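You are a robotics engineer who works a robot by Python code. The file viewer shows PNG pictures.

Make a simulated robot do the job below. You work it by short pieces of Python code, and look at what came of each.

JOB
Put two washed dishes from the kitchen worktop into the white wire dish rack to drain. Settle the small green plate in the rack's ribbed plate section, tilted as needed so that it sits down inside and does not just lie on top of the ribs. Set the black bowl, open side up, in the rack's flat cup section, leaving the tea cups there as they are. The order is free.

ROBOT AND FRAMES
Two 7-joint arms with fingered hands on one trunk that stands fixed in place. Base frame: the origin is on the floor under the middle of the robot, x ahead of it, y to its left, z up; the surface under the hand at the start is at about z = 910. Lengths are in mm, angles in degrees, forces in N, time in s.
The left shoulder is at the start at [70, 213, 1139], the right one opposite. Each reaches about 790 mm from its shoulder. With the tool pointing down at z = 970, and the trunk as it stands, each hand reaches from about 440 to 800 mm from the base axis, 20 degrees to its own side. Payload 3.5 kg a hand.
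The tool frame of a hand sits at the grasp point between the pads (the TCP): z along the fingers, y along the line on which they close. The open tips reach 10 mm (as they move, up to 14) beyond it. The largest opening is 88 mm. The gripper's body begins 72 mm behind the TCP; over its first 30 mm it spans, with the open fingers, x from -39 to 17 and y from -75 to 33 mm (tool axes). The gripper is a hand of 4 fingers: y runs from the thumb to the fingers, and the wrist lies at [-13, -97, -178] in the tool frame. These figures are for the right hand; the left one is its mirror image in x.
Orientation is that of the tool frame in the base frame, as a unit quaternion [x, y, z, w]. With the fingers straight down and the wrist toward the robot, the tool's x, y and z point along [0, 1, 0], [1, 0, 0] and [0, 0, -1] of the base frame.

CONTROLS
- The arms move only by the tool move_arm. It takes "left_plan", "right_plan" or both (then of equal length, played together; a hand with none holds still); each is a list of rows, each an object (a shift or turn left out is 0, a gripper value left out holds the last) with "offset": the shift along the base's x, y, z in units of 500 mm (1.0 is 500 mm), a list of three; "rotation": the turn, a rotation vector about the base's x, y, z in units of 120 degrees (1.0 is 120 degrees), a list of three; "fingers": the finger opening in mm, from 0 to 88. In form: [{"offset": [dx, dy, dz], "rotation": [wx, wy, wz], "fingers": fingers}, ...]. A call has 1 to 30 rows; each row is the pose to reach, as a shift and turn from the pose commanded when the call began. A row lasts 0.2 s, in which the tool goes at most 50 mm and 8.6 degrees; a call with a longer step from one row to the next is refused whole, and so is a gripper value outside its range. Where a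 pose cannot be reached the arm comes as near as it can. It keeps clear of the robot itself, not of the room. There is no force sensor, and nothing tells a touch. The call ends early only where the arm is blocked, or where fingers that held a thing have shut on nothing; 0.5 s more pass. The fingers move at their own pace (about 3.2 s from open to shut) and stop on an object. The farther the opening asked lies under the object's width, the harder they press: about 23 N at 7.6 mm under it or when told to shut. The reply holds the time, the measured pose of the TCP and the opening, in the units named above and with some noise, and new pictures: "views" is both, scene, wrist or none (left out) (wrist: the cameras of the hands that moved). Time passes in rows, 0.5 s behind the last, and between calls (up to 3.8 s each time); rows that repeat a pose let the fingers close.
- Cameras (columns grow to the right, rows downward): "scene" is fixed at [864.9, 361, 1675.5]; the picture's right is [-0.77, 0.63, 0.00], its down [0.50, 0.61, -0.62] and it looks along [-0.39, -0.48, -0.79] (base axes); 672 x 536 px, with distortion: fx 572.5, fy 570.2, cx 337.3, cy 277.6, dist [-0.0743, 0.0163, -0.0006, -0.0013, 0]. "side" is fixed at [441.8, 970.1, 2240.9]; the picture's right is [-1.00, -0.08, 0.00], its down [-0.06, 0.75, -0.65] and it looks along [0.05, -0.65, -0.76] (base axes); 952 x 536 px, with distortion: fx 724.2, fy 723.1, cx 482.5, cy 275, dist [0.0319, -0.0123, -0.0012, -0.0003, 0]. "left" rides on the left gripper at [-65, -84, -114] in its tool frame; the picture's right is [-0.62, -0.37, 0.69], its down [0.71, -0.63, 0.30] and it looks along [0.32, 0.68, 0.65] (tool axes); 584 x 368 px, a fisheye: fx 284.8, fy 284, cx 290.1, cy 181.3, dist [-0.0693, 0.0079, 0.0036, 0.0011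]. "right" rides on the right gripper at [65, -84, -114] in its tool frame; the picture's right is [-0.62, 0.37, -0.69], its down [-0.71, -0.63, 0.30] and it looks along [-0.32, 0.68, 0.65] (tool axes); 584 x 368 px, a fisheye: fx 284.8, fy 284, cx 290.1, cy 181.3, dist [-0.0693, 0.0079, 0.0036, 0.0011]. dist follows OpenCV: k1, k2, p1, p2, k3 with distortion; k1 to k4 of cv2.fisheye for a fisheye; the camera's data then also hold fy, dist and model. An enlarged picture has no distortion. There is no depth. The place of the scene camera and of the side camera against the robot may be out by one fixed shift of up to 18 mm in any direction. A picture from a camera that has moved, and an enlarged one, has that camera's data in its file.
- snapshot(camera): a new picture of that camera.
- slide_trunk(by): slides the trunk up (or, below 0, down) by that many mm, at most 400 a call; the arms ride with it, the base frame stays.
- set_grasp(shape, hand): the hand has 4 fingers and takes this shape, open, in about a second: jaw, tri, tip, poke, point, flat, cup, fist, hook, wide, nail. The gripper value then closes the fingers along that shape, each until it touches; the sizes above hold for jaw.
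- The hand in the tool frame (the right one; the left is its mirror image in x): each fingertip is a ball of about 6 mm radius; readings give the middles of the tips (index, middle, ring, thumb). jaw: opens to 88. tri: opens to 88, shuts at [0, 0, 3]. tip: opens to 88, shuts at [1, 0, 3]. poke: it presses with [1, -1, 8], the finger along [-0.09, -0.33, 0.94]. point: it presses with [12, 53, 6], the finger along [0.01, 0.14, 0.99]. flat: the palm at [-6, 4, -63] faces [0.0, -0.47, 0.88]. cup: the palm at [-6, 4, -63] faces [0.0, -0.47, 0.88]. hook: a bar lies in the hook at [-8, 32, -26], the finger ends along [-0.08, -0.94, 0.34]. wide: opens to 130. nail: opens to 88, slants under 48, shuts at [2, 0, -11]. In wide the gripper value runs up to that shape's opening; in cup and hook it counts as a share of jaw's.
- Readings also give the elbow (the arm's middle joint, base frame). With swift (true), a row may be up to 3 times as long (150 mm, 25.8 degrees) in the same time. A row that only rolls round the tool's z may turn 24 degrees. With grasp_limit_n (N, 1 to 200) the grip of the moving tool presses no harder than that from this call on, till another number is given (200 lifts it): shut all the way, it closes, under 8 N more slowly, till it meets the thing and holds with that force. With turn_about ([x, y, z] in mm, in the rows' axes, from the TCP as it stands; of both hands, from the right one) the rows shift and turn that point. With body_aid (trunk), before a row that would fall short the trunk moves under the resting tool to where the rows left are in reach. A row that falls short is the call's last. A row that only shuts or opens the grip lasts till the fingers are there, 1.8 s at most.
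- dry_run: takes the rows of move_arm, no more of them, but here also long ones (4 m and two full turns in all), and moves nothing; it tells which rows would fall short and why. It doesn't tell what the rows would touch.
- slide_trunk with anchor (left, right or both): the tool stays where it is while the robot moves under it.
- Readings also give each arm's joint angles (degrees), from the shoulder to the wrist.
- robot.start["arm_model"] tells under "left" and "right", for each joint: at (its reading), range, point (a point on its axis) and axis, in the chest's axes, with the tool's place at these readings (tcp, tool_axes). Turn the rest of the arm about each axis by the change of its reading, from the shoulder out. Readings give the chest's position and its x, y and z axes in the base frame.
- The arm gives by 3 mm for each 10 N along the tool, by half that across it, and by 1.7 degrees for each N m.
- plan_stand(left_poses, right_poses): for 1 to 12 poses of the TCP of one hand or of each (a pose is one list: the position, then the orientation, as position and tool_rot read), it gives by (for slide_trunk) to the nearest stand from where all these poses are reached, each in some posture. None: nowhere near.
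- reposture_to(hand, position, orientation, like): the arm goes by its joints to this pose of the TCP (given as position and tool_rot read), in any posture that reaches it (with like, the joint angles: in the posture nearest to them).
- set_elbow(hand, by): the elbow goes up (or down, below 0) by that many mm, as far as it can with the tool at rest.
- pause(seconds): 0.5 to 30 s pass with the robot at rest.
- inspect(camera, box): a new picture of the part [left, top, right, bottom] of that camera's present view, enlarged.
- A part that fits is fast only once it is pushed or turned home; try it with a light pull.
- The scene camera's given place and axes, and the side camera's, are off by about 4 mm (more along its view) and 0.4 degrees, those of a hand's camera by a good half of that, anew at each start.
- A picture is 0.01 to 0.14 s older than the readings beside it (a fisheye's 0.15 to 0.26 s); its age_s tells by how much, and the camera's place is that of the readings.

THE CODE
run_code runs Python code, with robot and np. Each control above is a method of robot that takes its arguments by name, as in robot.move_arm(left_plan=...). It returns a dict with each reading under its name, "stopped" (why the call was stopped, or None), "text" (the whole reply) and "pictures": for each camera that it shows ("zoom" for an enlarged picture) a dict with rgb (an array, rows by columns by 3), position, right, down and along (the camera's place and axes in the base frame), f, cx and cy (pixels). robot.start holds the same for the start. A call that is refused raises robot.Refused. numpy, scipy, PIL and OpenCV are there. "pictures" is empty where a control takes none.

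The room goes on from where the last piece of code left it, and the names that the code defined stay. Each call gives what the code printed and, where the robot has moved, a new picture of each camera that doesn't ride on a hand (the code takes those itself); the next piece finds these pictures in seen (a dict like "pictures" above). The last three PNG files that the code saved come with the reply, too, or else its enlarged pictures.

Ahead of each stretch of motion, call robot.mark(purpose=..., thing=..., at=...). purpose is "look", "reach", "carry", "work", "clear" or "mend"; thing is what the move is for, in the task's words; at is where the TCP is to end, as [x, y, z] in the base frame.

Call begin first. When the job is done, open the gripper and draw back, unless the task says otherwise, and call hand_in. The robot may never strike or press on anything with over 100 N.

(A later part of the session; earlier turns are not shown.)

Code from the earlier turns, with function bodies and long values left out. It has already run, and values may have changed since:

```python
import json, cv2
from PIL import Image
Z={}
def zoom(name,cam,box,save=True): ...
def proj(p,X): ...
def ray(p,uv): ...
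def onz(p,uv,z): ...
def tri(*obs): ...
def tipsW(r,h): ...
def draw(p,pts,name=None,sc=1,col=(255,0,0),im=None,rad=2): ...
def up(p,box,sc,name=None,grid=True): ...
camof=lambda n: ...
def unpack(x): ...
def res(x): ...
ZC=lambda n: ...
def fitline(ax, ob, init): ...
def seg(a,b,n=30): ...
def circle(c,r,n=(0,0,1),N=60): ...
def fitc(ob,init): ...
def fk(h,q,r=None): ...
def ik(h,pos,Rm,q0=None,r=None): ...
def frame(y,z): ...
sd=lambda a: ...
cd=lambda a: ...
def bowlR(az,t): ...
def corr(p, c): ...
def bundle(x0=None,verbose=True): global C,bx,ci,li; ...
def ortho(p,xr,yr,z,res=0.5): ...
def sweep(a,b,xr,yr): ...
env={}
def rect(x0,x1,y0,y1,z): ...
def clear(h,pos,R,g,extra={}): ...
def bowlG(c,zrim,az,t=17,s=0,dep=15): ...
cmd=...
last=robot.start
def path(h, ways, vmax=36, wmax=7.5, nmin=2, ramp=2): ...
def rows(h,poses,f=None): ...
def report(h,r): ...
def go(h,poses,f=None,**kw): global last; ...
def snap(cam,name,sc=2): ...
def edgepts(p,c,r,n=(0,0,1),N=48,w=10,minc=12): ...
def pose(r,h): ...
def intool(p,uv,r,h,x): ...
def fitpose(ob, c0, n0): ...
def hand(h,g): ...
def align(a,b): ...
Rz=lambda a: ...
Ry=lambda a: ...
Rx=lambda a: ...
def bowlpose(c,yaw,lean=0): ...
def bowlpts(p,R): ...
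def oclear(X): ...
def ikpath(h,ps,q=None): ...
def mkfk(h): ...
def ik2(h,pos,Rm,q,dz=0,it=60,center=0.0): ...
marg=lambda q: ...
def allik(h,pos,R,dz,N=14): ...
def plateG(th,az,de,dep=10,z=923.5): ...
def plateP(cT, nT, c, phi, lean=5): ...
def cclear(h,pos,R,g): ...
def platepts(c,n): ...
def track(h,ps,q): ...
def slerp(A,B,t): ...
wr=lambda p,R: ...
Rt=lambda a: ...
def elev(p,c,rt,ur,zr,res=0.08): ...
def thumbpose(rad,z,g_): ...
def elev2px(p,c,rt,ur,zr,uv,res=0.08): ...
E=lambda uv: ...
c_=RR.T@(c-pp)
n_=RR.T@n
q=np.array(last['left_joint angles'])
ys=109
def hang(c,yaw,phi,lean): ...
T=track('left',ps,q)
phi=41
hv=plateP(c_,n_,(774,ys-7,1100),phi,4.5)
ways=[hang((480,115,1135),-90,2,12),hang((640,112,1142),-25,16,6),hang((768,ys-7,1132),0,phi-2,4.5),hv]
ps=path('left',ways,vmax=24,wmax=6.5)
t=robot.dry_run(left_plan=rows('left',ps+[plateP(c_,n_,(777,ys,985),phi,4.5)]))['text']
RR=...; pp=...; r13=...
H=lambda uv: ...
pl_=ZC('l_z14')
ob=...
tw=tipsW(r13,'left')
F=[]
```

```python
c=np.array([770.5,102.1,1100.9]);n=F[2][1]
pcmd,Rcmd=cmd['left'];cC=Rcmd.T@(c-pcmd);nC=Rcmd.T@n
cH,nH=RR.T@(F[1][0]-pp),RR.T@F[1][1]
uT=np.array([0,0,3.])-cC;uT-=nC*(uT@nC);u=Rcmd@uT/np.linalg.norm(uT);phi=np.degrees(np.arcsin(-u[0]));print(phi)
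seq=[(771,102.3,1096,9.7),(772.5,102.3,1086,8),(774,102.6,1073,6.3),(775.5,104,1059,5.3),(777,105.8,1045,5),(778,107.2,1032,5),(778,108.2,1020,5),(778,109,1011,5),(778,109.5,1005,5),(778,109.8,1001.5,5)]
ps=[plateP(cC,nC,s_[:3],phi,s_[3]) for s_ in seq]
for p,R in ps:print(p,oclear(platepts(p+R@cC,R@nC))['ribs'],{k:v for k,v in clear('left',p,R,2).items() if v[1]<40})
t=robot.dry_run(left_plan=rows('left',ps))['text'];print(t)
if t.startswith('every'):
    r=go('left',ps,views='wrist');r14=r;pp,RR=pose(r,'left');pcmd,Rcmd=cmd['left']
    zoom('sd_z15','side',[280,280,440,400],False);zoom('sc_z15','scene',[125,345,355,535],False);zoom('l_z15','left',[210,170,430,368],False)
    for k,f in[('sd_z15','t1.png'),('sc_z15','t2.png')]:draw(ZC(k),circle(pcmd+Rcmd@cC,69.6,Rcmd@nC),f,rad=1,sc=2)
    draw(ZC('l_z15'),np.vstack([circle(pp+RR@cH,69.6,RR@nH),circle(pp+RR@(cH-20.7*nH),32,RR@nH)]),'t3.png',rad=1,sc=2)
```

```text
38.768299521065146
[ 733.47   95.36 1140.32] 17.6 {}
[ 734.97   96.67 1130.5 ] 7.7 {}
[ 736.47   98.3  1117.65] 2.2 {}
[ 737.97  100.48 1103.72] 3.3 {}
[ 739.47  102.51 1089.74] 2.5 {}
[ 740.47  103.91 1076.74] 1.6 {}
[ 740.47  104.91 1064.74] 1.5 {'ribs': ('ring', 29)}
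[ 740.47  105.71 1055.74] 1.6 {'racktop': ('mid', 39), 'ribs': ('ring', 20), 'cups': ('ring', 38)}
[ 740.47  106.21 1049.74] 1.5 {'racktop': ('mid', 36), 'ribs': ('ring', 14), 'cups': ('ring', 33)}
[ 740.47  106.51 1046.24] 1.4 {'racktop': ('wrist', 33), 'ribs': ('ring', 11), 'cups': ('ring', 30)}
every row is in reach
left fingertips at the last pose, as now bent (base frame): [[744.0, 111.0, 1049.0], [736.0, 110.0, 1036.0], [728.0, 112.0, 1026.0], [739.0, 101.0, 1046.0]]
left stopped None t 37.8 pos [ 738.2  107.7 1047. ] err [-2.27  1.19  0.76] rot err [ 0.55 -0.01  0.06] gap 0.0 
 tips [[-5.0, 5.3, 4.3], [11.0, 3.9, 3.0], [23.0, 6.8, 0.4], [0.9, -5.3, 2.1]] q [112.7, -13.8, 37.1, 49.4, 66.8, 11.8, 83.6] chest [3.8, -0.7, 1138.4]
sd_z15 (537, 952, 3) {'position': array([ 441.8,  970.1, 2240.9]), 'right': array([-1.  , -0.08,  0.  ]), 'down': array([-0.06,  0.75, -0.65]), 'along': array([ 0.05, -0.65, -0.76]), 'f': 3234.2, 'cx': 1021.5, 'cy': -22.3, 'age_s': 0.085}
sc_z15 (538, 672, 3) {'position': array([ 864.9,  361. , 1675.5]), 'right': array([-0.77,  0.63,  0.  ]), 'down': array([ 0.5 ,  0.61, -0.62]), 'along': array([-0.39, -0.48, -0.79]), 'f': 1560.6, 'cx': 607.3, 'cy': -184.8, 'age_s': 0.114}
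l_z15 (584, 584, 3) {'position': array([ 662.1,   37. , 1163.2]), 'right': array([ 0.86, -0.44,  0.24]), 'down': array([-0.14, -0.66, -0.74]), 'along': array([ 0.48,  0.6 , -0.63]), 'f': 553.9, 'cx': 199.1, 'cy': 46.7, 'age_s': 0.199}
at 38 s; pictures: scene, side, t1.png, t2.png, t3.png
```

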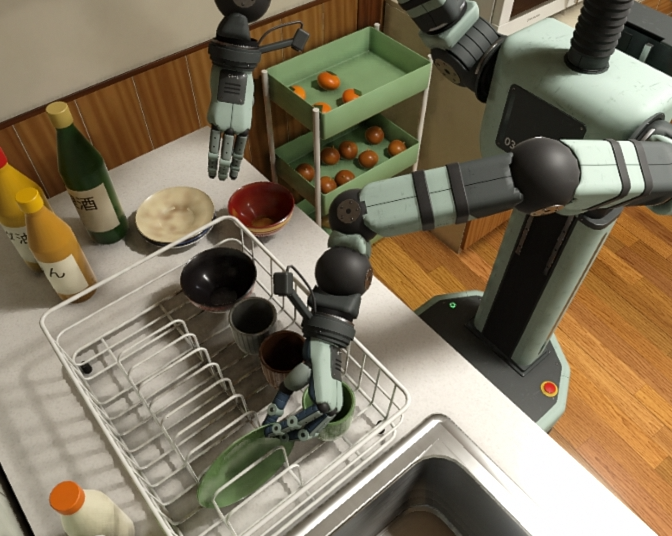

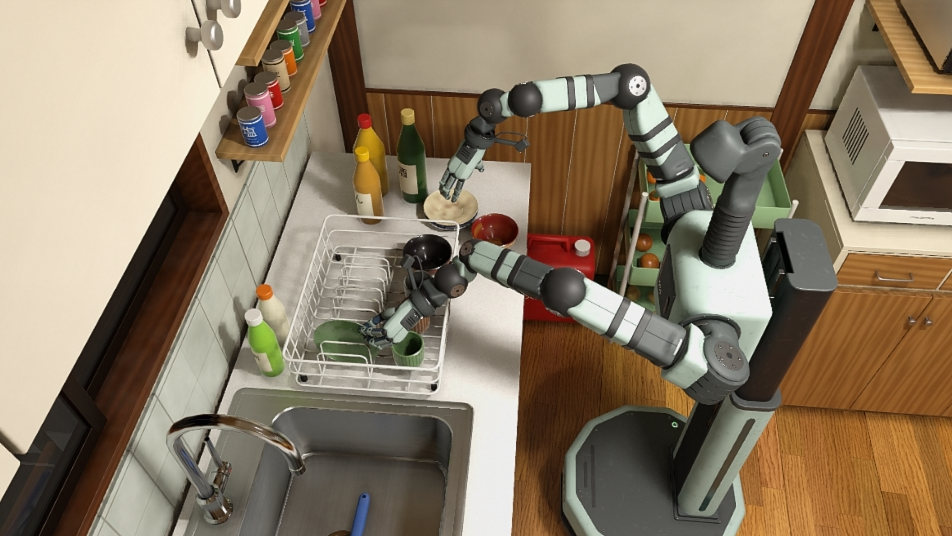

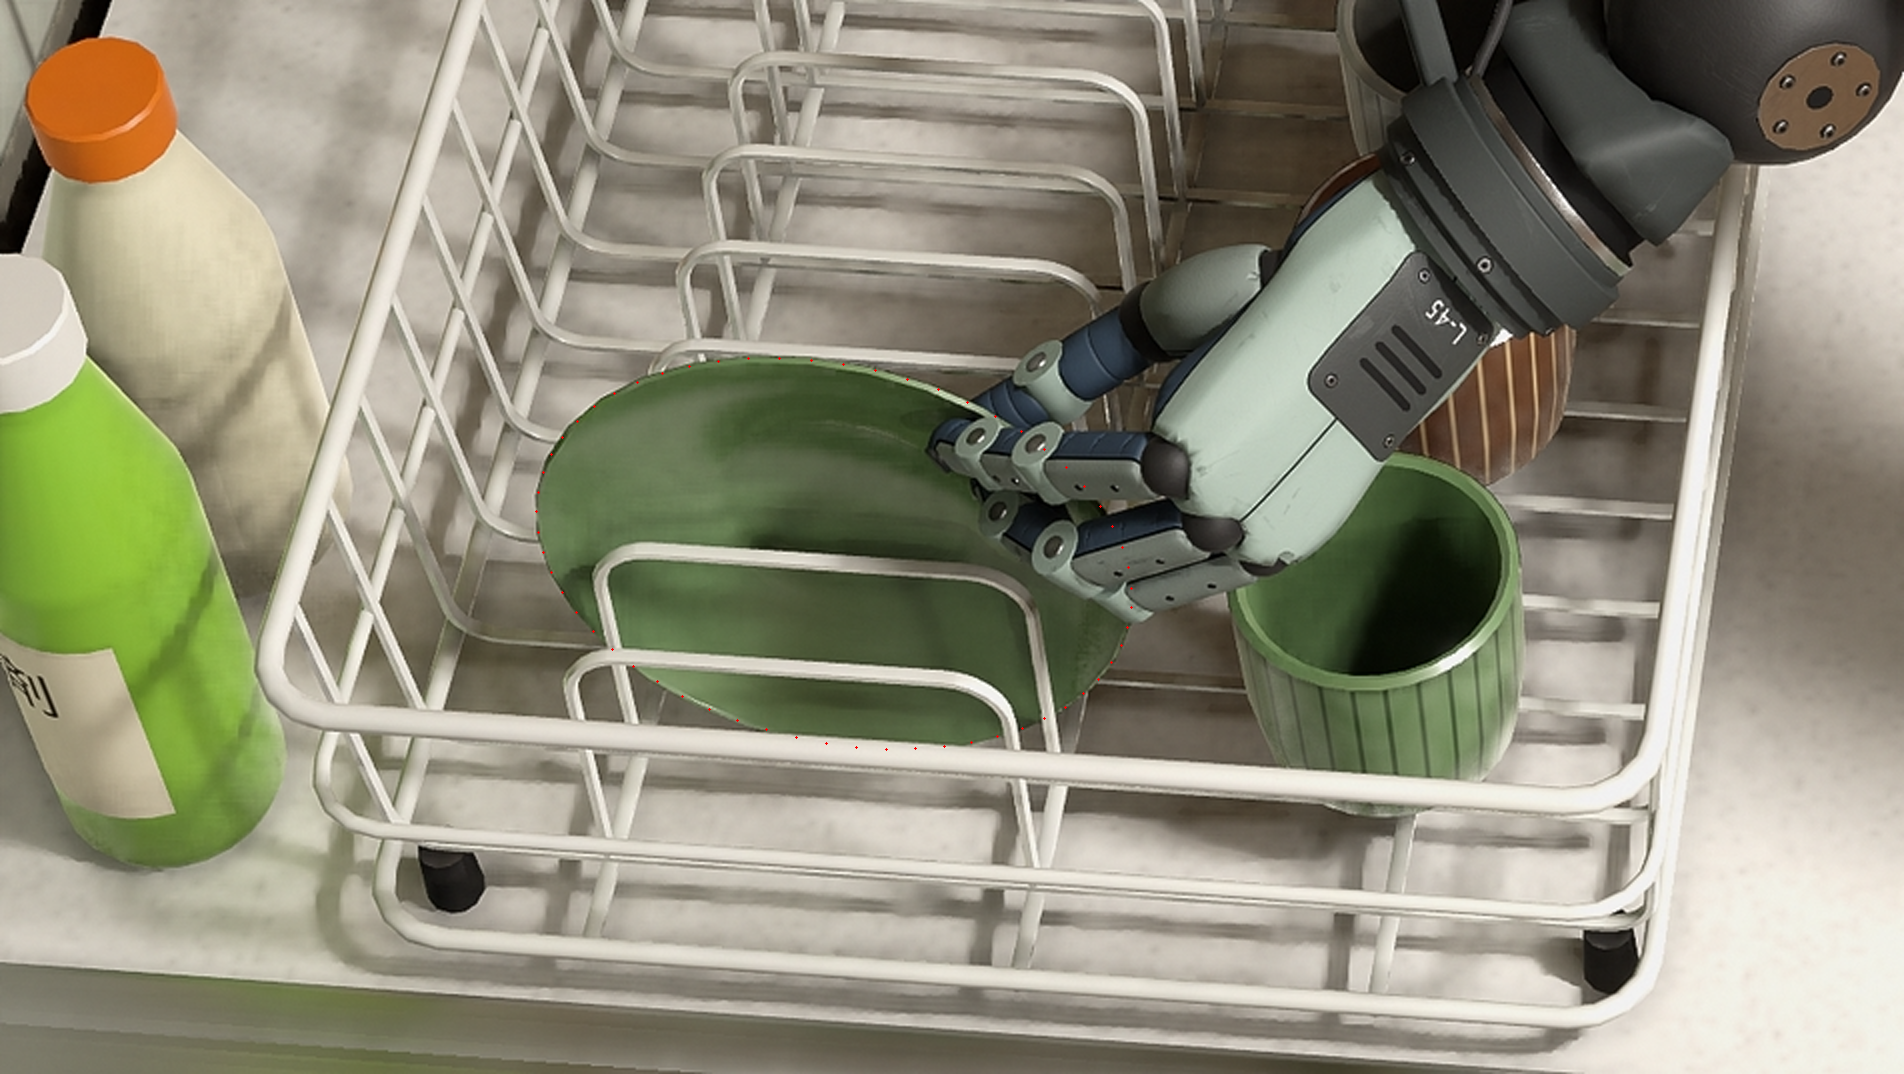

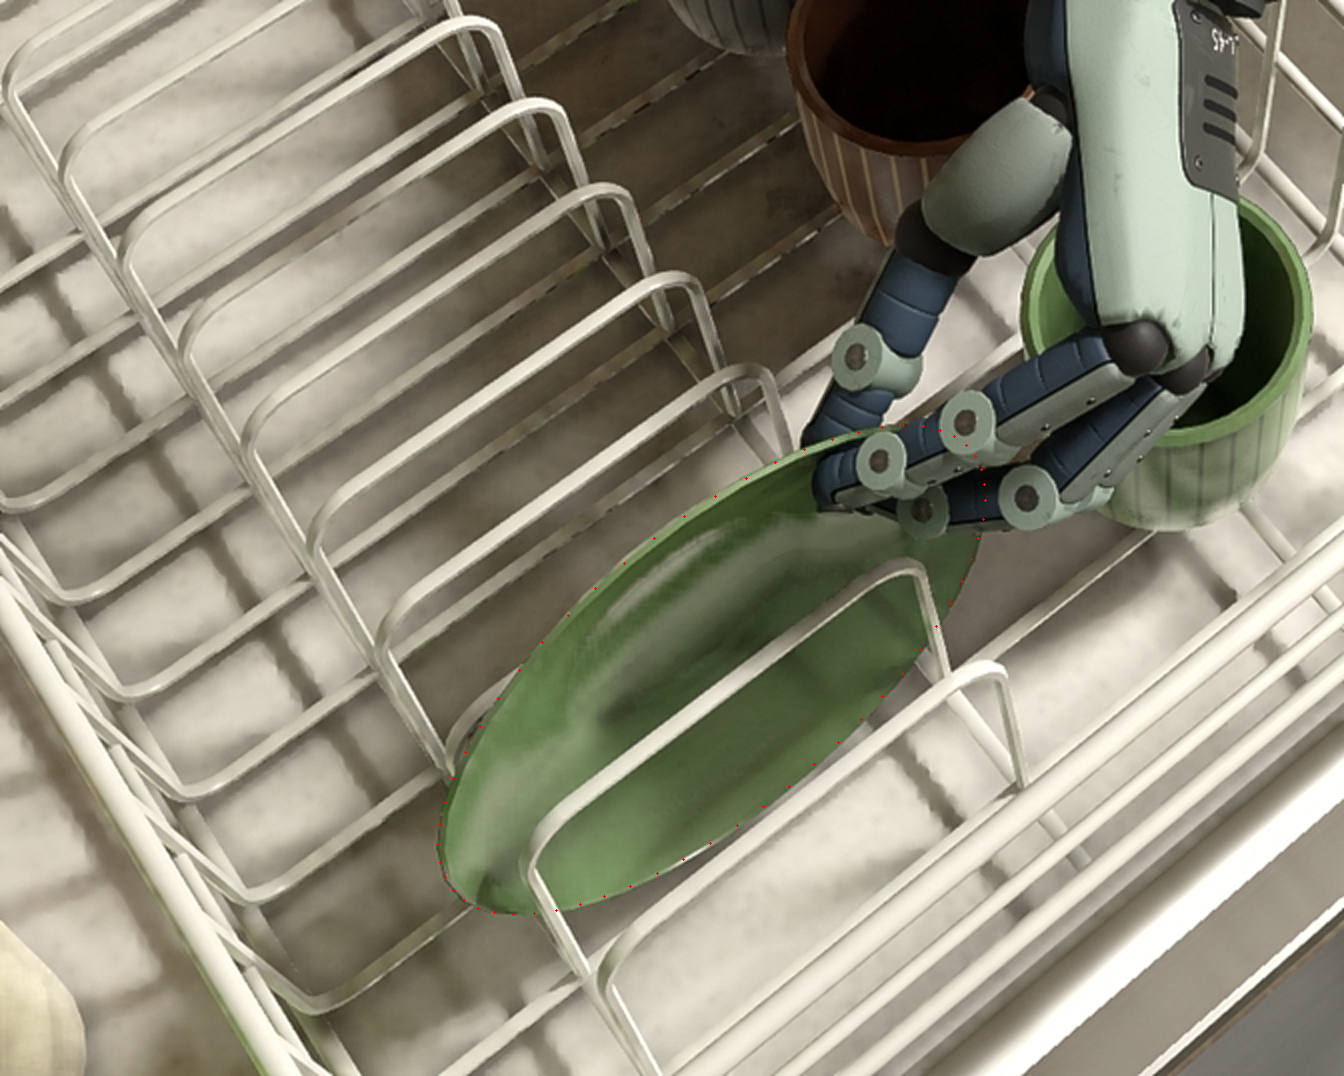

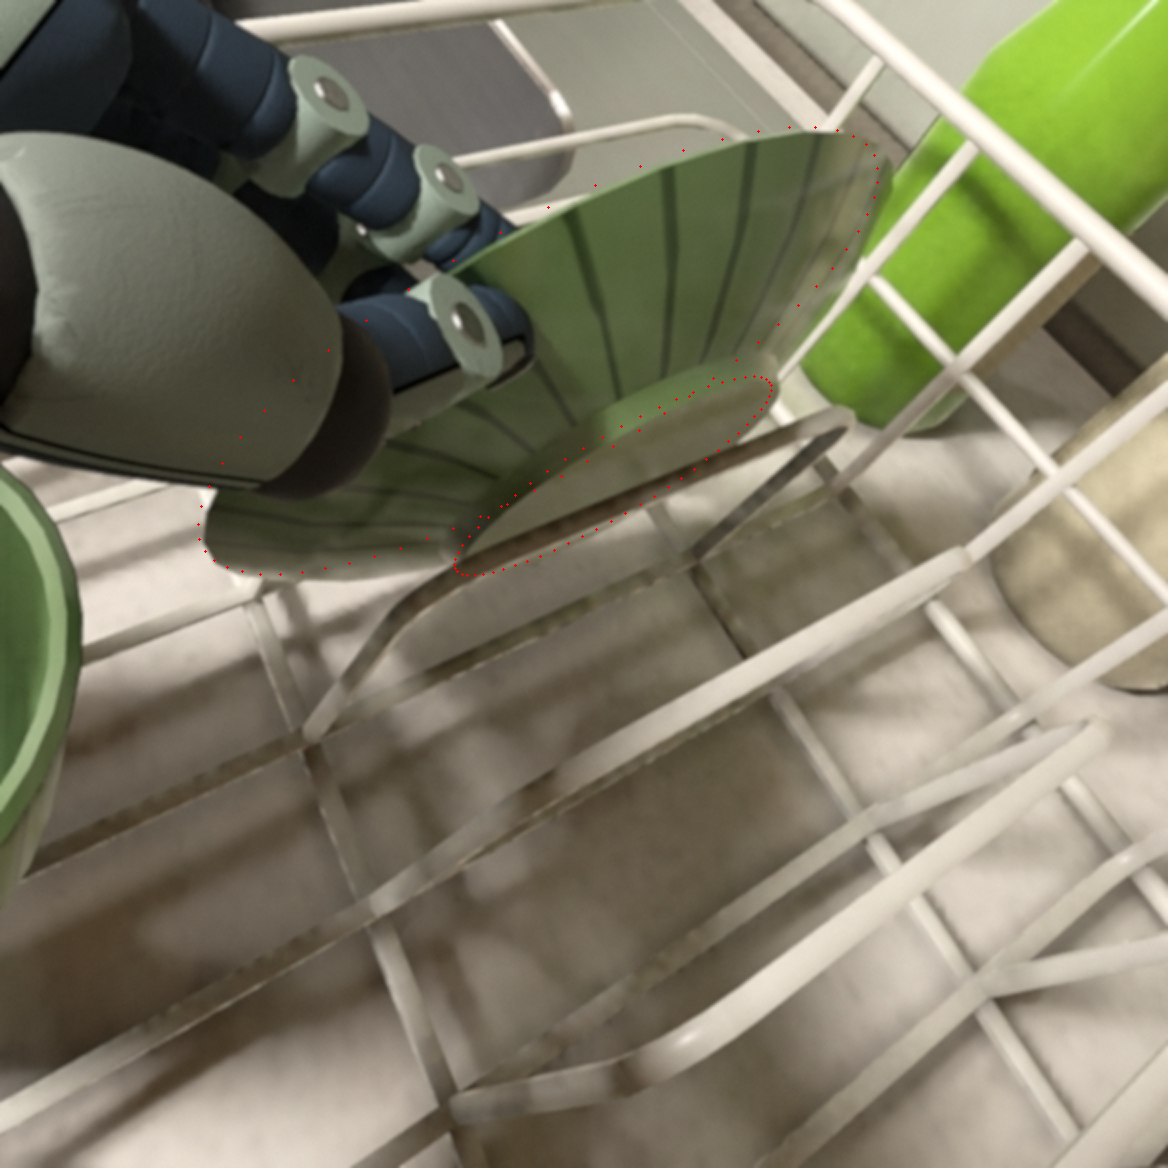

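```python
p_,R_=cmd['left']
r=go('left',[(p_+[0.3,0.2,-2],R_),(p_+[0.5,0.3,-3.2],R_)],views='wrist');r15=r;pp,RR=pose(r,'left');pcmd,Rcmd=cmd['left']
zoom('sd_z16','side',[280,280,440,400],False);zoom('sc_z16','scene',[125,345,355,535],False);zoom('l_z16','left',[210,170,430,368],False)
def ana(a,b,f):
    A,B=[cv2.resize(Z[k]['rgb'],None,fx=2,fy=2,interpolation=cv2.INTER_CUBIC).mean(2) for k in(a,b)]
    Image.fromarray(np.dstack([A,B,B]).astype(np.uint8)).save(f)
ana('sd_z15','sd_z16','t1.png');ana('l_z15','l_z16','t3.png')
def flow(a,b,pts,w=15):
    A,B=[cv2.cvtColor(Z[k]['rgb'],cv2.COLOR_RGB2GRAY) for k in(a,b)];p0=np.float32(pts).reshape(-1,1,2)
    return (cv2.calcOpticalFlowPyrLK(A,B,p0,None,winSize=(w,w),maxLevel=1)[0]-p0).reshape(-1,2)
print(flow('l_z15','l_z16',H([(670,168),(752,143),(870,150),(210,555),(450,175),(465,320)])))
print(flow('sd_z15','sd_z16',H([(977,437),(1037,445),(1330,380),(580,415),(850,365),(640,550)]),11))
```

```text
left stopped None t 38.5 pos [ 737.5  106.5 1045.1] err [-3.47 -0.31  2.06] rot err [ 0.38 -0.06  0.1 ] gap 0.0 
 tips [[-5.7, 3.8, 4.4], [8.6, 4.1, 3.1], [23.0, 6.8, 0.4], [0.9, -5.3, 2.1]] q [112.3, -13.9, 37.0, 49.1, 66.6, 11.9, 83.6] chest [3.6, -0.8, 1138.4]
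sd_z16 (537, 952, 3) {'position': array([ 441.8,  970.1, 2240.9]), 'right': array([-1.  , -0.08,  0.  ]), 'down': array([-0.06,  0.75, -0.65]), 'along': array([ 0.05, -0.65, -0.76]), 'f': 3234.2, 'cx': 1021.5, 'cy': -22.3, 'age_s': 0.066}
sc_z16 (538, 672, 3) {'position': array([ 864.9,  361. , 1675.5]), 'right': array([-0.77,  0.63,  0.  ]), 'down': array([ 0.5 ,  0.61, -0.62]), 'along': array([-0.39, -0.48, -0.79]), 'f': 1560.6, 'cx': 607.3, 'cy': -184.8, 'age_s': 0.094}
l_z16 (584, 584, 3) {'position': array([ 661.2,   37.4, 1160.9]), 'right': array([ 0.86, -0.44,  0.24]), 'down': array([-0.14, -0.66, -0.74]), 'along': array([ 0.49,  0.6 , -0.63]), 'f': 553.9, 'cx': 199.1, 'cy': 46.7, 'age_s': 0.213}
[[ 1.15  0.62]
 [ 3.05 -0.07]
 [ 3.62 -0.33]
 [ 2.13 -3.02]
 [-0.2  -0.26]
 [ 0.75  1.4 ]]
[[-0.39  2.83]
 [-0.95  3.75]
 [-0.81  3.39]
 [-1.74 -2.16]
 [-1.    0.01]
 [ 0.05 -0.01]]
at 38 s; pictures: scene, side, t1.png, t3.png
```

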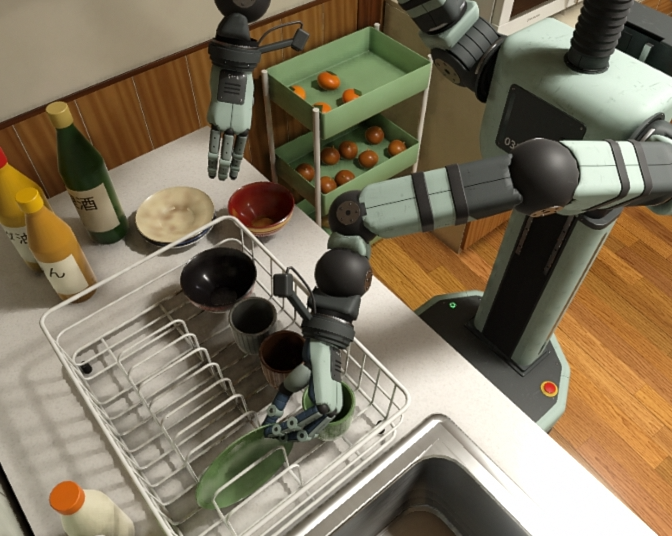

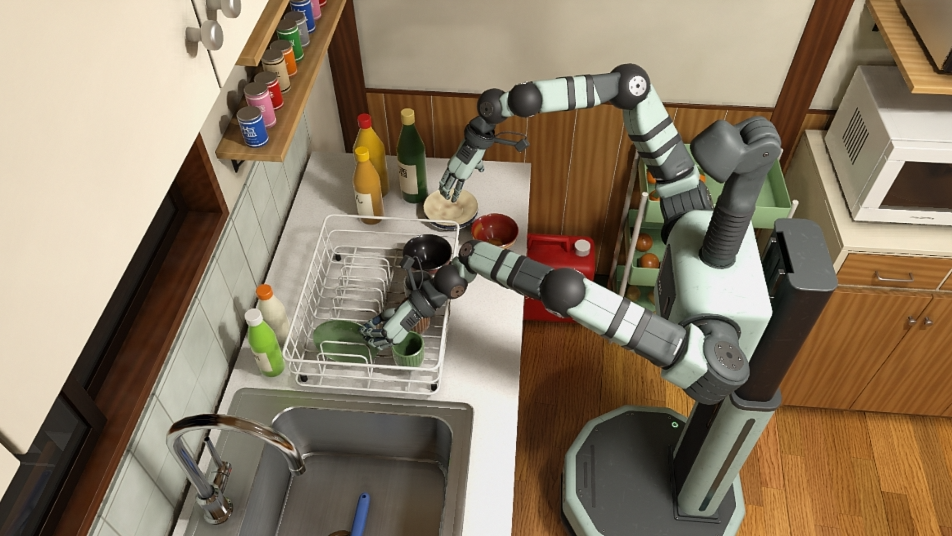

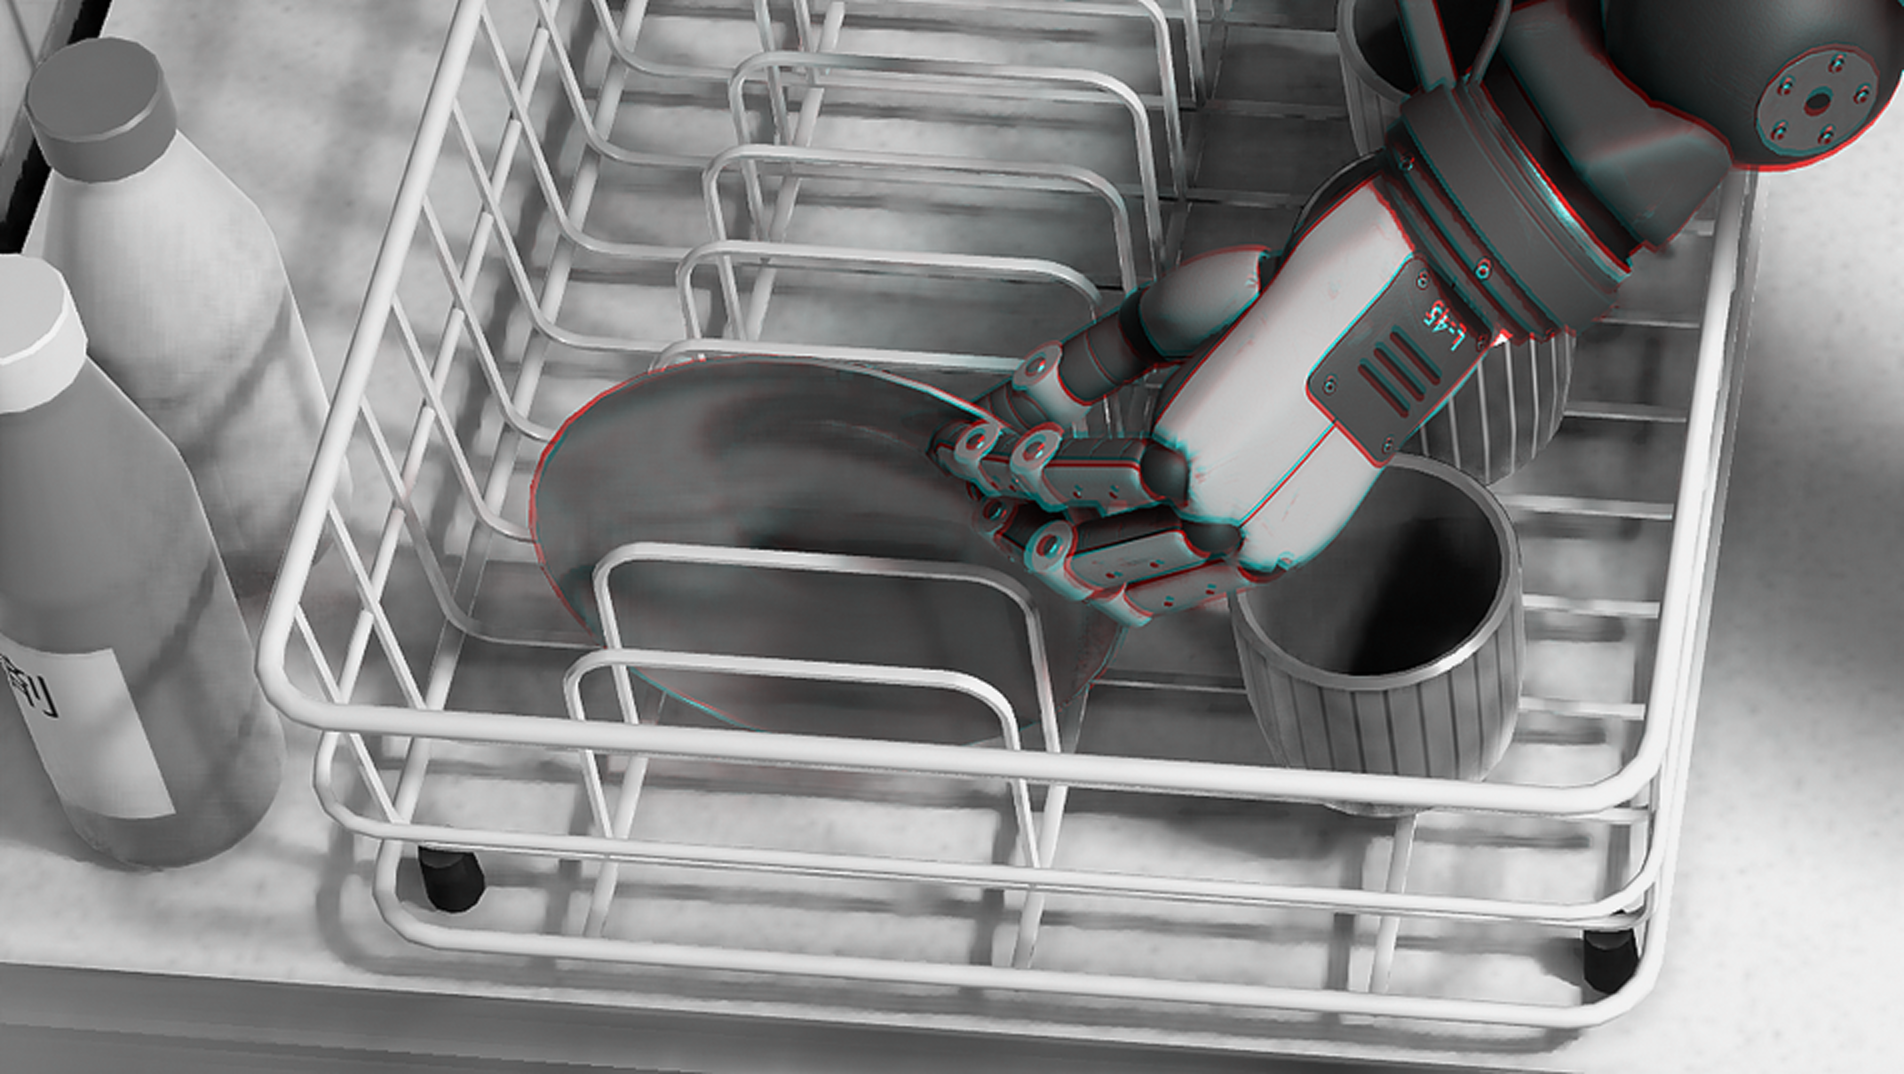

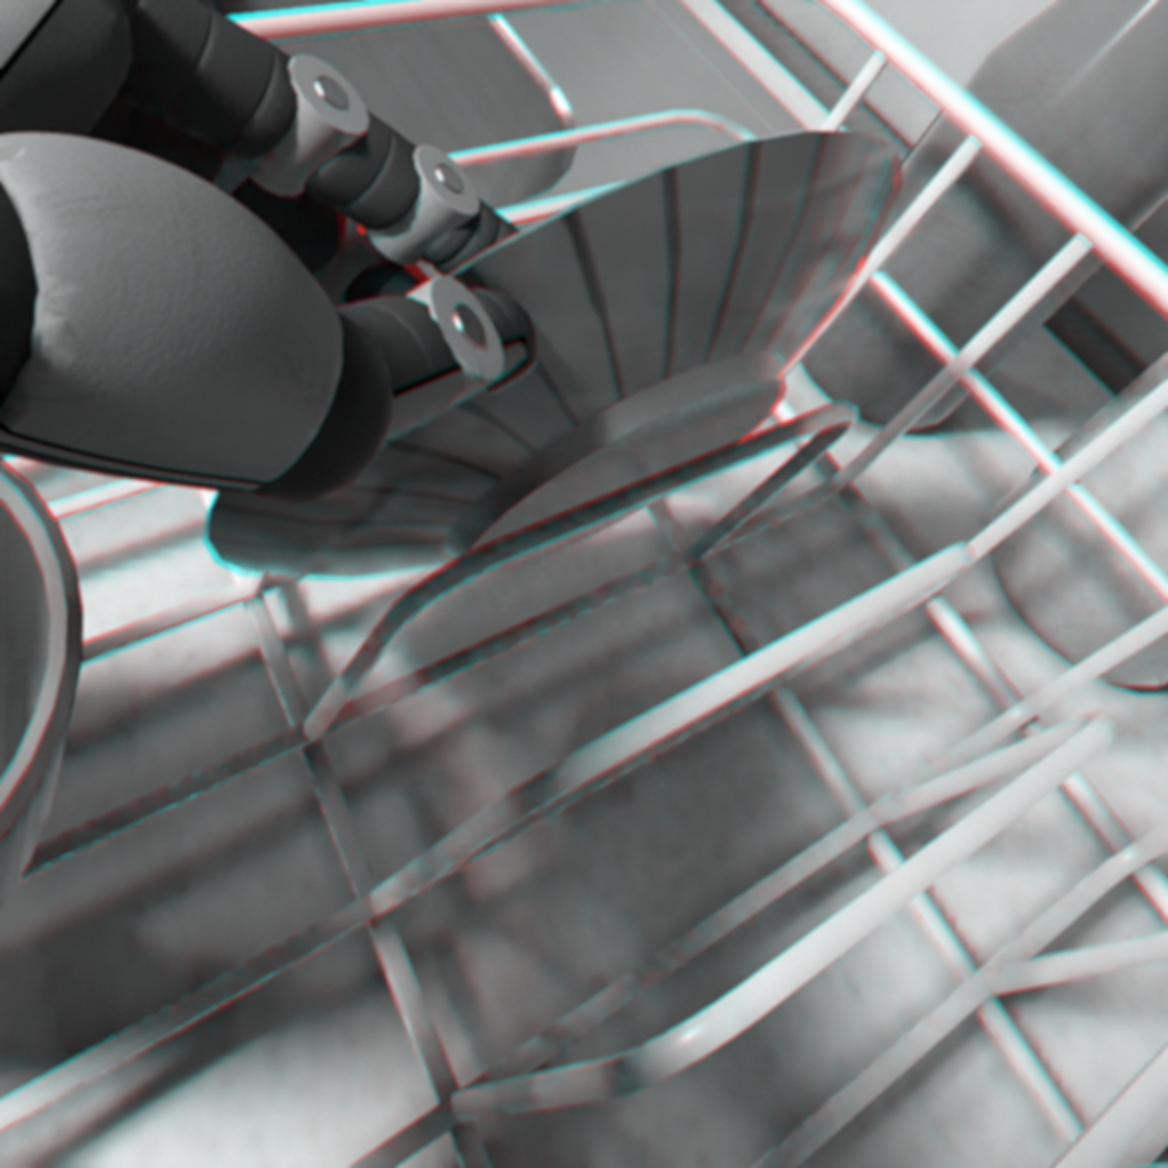

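```python
print([clear('left',*cmd['left'],g_) for g_ in(0,12,26)])
robot.mark(purpose='clear',thing='small green plate',at=[540,170,1170])
r=go('left',[cmd['left']],[26],views='wrist');r16=r
zoom('sd_z17','side',[280,280,440,400],False);zoom('sc_z17','scene',[125,345,355,535]);zoom('l_z17','left',[210,170,430,368])
ana('sd_z16','sd_z17','t1.png')
```

```text
[{'racktop': ('wrist', 31), 'rackmid': ('ring', 58), 'rackbot': ('ring', 103), 'ribs': ('ring', 8), 'cups': ('ring', 27), 'bowl': ('wrist', 149)}, {'racktop': ('mid', 28), 'rackmid': ('ring', 54), 'rackbot': ('ring', 100), 'ribs': ('ring', 8), 'cups': ('ring', 28), 'bowl': ('wrist', 149)}, {'racktop': ('mid', 21), 'rackmid': ('ring', 49), 'rackbot': ('ring', 95), 'ribs': ('ring', 10), 'cups': ('ring', 30), 'bowl': ('wrist', 149)}]
left stopped None t 39.9 pos [ 737.4  107.6 1044.1] err [-3.57  0.79  1.06] rot err [ 0.55 -0.01  0.06] gap 25.4 
 tips [[-4.8, 19.4, 3.7], [9.8, 19.2, 3.2], [22.7, 18.8, 0.2], [-0.4, -19.4, 1.4]] q [112.2, -13.9, 36.9, 49.1, 66.6, 12.0, 83.7] chest [3.9, -0.6, 1138.4]
sd_z17 (537, 952, 3) {'position': array([ 441.8,  970.1, 2240.9]), 'right': array([-1.  , -0.08,  0.  ]), 'down': array([-0.06,  0.75, -0.65]), 'along': array([ 0.05, -0.65, -0.76]), 'f': 3234.2, 'cx': 1021.5, 'cy': -22.3, 'age_s': 0.126}
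sc_z17 (538, 672, 3) {'position': array([ 864.9,  361. , 1675.5]), 'right': array([-0.77,  0.63,  0.  ]), 'down': array([ 0.5 ,  0.61, -0.62]), 'along': array([-0.39, -0.48, -0.79]), 'f': 1560.6, 'cx': 607.3, 'cy': -184.8, 'age_s': 0.088}
l_z17 (584, 584, 3) {'position': array([ 661.3,   36.5, 1160.1]), 'right': array([ 0.86, -0.44,  0.24]), 'down': array([-0.14, -0.66, -0.74]), 'along': array([ 0.49,  0.6 , -0.63]), 'f': 553.9, 'cx': 199.1, 'cy': 46.7, 'age_s': 0.207}
at 40 s; pictures: scene, side, sc_z17.png, l_z17.png, t1.png
```

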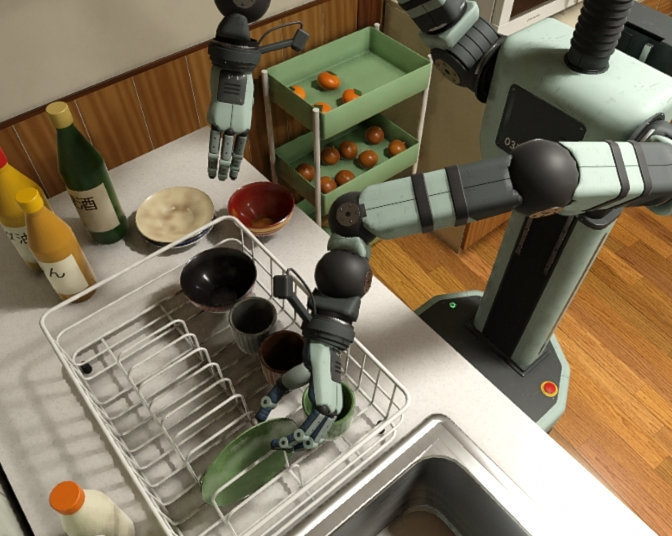

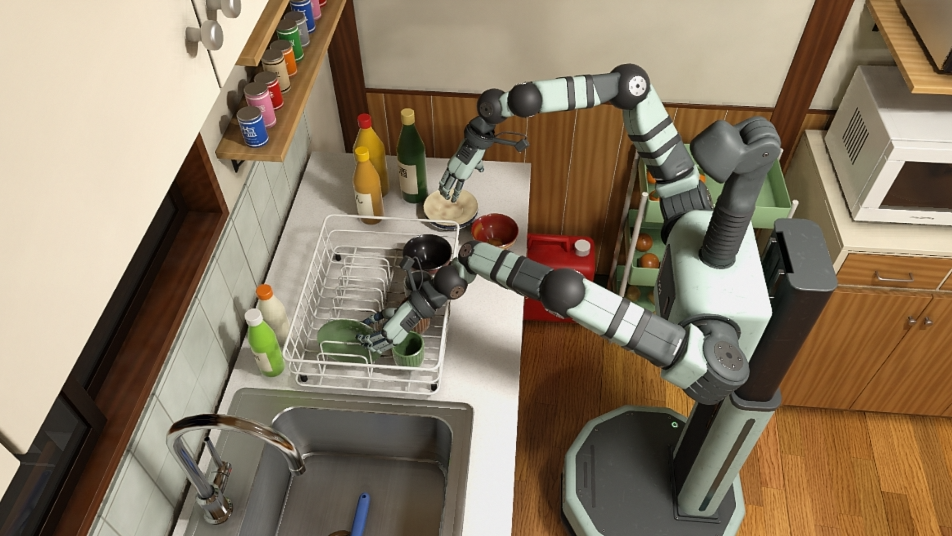

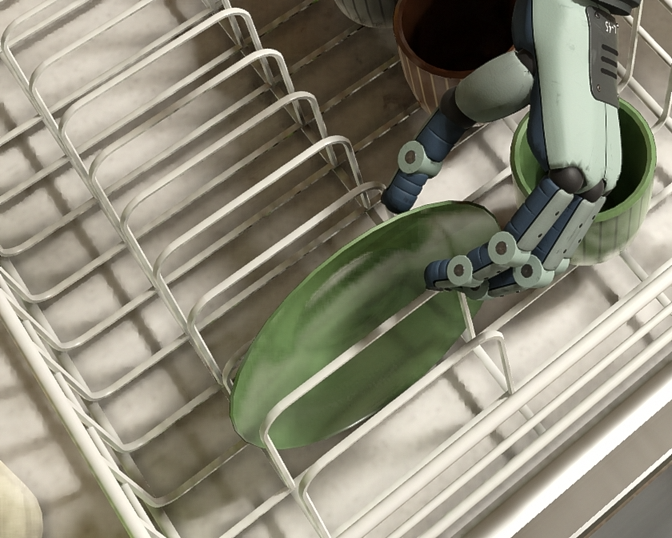

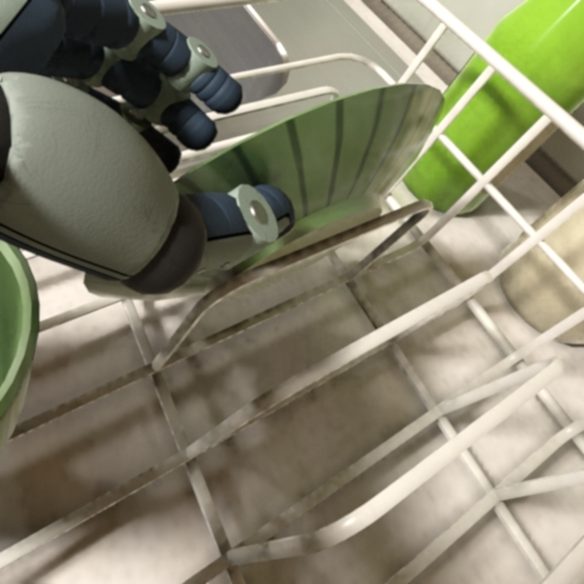

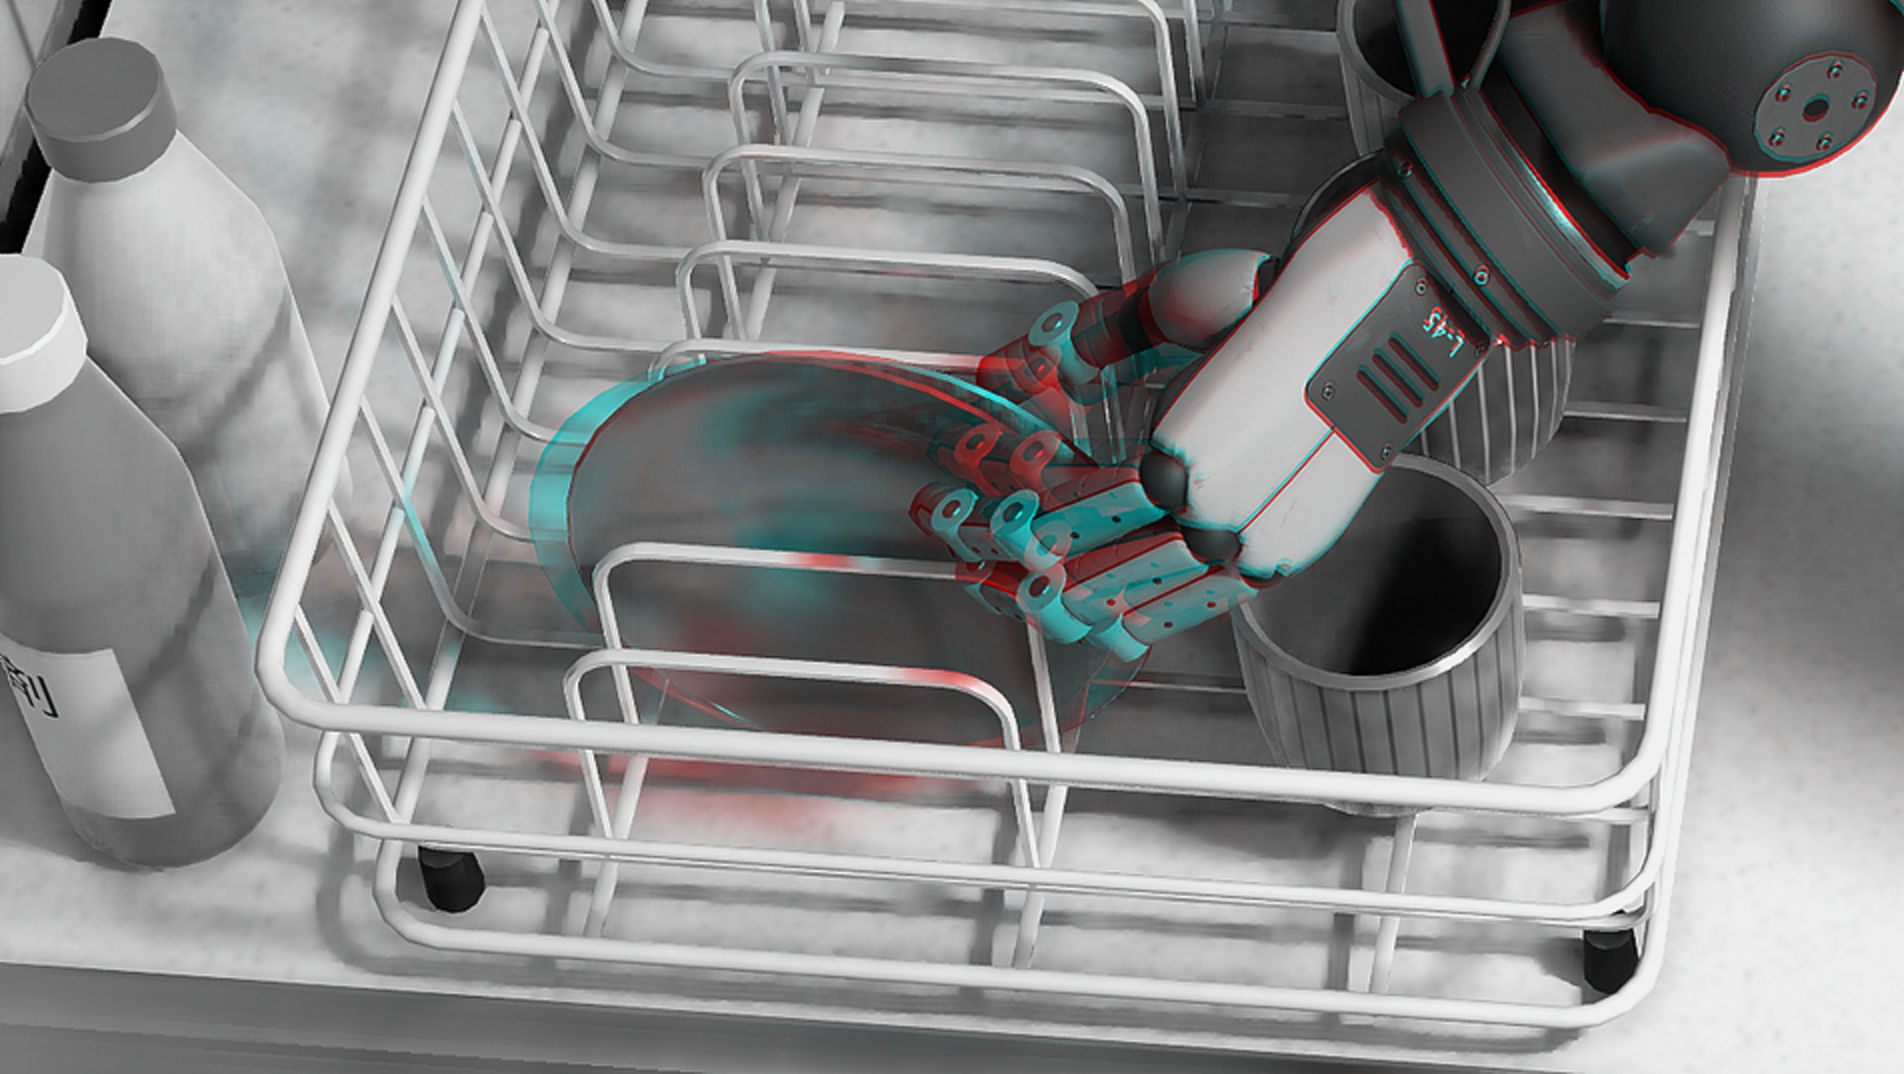

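```python
zoom('sd_z18','side',[280,280,440,400],False);print(flow('sd_z17','sd_z18',H([(570,500),(600,415),(850,355)]),11))
pf=platepts((770.5,110,1003),Rx(6)@[0,1,0])
p_,R_=cmd['left']
ps=path('left',[(p_+[-35,0,55],R_),(p_+[-90,10,110],Rz(-5)@R_),(np.array([560,160,1175]),Rz(-20)@R_)],vmax=30)
fs=[26 if p[2]<1075 else 88 for p,_ in ps]
cl=[min(v[1] for v in clear('left',p,R,26 if i<4 else 60,{'plate':(pf,0)}).values()) for i,(p,R) in enumerate(ps)];print(cl)
t=robot.dry_run(left_plan=rows('left',ps))['text'];print(t)
if t.startswith('every') and min(cl)>=3:
    r=go('left',ps,fs,views='wrist');r17=r
    zoom('sc_end','scene',[30,200,430,536]);zoom('sd_end','side',[270,200,530,410]);ana('sd_rack','sd_end','t1.png')
    zoom('sd_z19','side',[280,280,440,400],False);print(flow('sd_z18','sd_z19',H([(570,500),(600,415),(850,355)]),11))
```

```text
sd_z18 (537, 952, 3) {'position': array([ 441.8,  970.1, 2240.9]), 'right': array([-1.  , -0.08,  0.  ]), 'down': array([-0.06,  0.75, -0.65]), 'along': array([ 0.05, -0.65, -0.76]), 'f': 3234.2, 'cx': 1021.5, 'cy': -22.3, 'age_s': 0.126}
[[ 0.    0.01]
 [-0.06  0.06]
 [ 0.01  0.  ]]
[5, 12, 26, 49, 71, 82, 90, 97, 104, 108, 111]
every row is in reach
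left fingertips at the last pose, as now bent (base frame): [[571.0, 174.0, 1177.0], [564.0, 177.0, 1165.0], [555.0, 181.0, 1154.0], [550.0, 141.0, 1176.0]]
left stopped None t 42.5 pos [ 556.9  160.9 1177.1] err [-3.1  0.9  2.1] rot err [ 0.19 -0.05  0.19] gap 87.0 
 tips [[-5.1, 47.9, 2.7], [9.1, 50.7, 4.0], [23.7, 50.6, 0.7], [0.2, -49.9, 0.9]] q [156.0, 22.1, 47.2, 122.0, 64.8, 19.3, 87.6] chest [3.5, -0.7, 1139.2]
sc_end (538, 672, 3) {'position': array([ 864.9,  361. , 1675.5]), 'right': array([-0.77,  0.63,  0.  ]), 'down': array([ 0.5 ,  0.61, -0.62]), 'along': array([-0.39, -0.48, -0.79]), 'f': 884.0, 'cx': 508.1, 'cy': 122.6, 'age_s': 0.077}
sd_end (537, 952, 3) {'position': array([ 441.8,  970.1, 2240.9]), 'right': array([-1.  , -0.08,  0.  ]), 'down': array([-0.06,  0.75, -0.65]), 'along': array([ 0.05, -0.65, -0.76]), 'f': 1849.4, 'cx': 685.8, 'cy': 191.6, 'age_s': 0.115}
sd_z19 (537, 952, 3) {'position': array([ 441.8,  970.1, 2240.9]), 'right': array([-1.  , -0.08,  0.  ]), 'down': array([-0.06,  0.75, -0.65]), 'along': array([ 0.05, -0.65, -0.76]), 'f': 3234.2, 'cx': 1021.5, 'cy': -22.3, 'age_s': 0.115}
[[  0.     0.07]
 [  0.02  -0.01]
 [298.02  -0.93]]
at 42 s; pictures: scene, side, sc_end.png, sd_end.png, t1.png
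```

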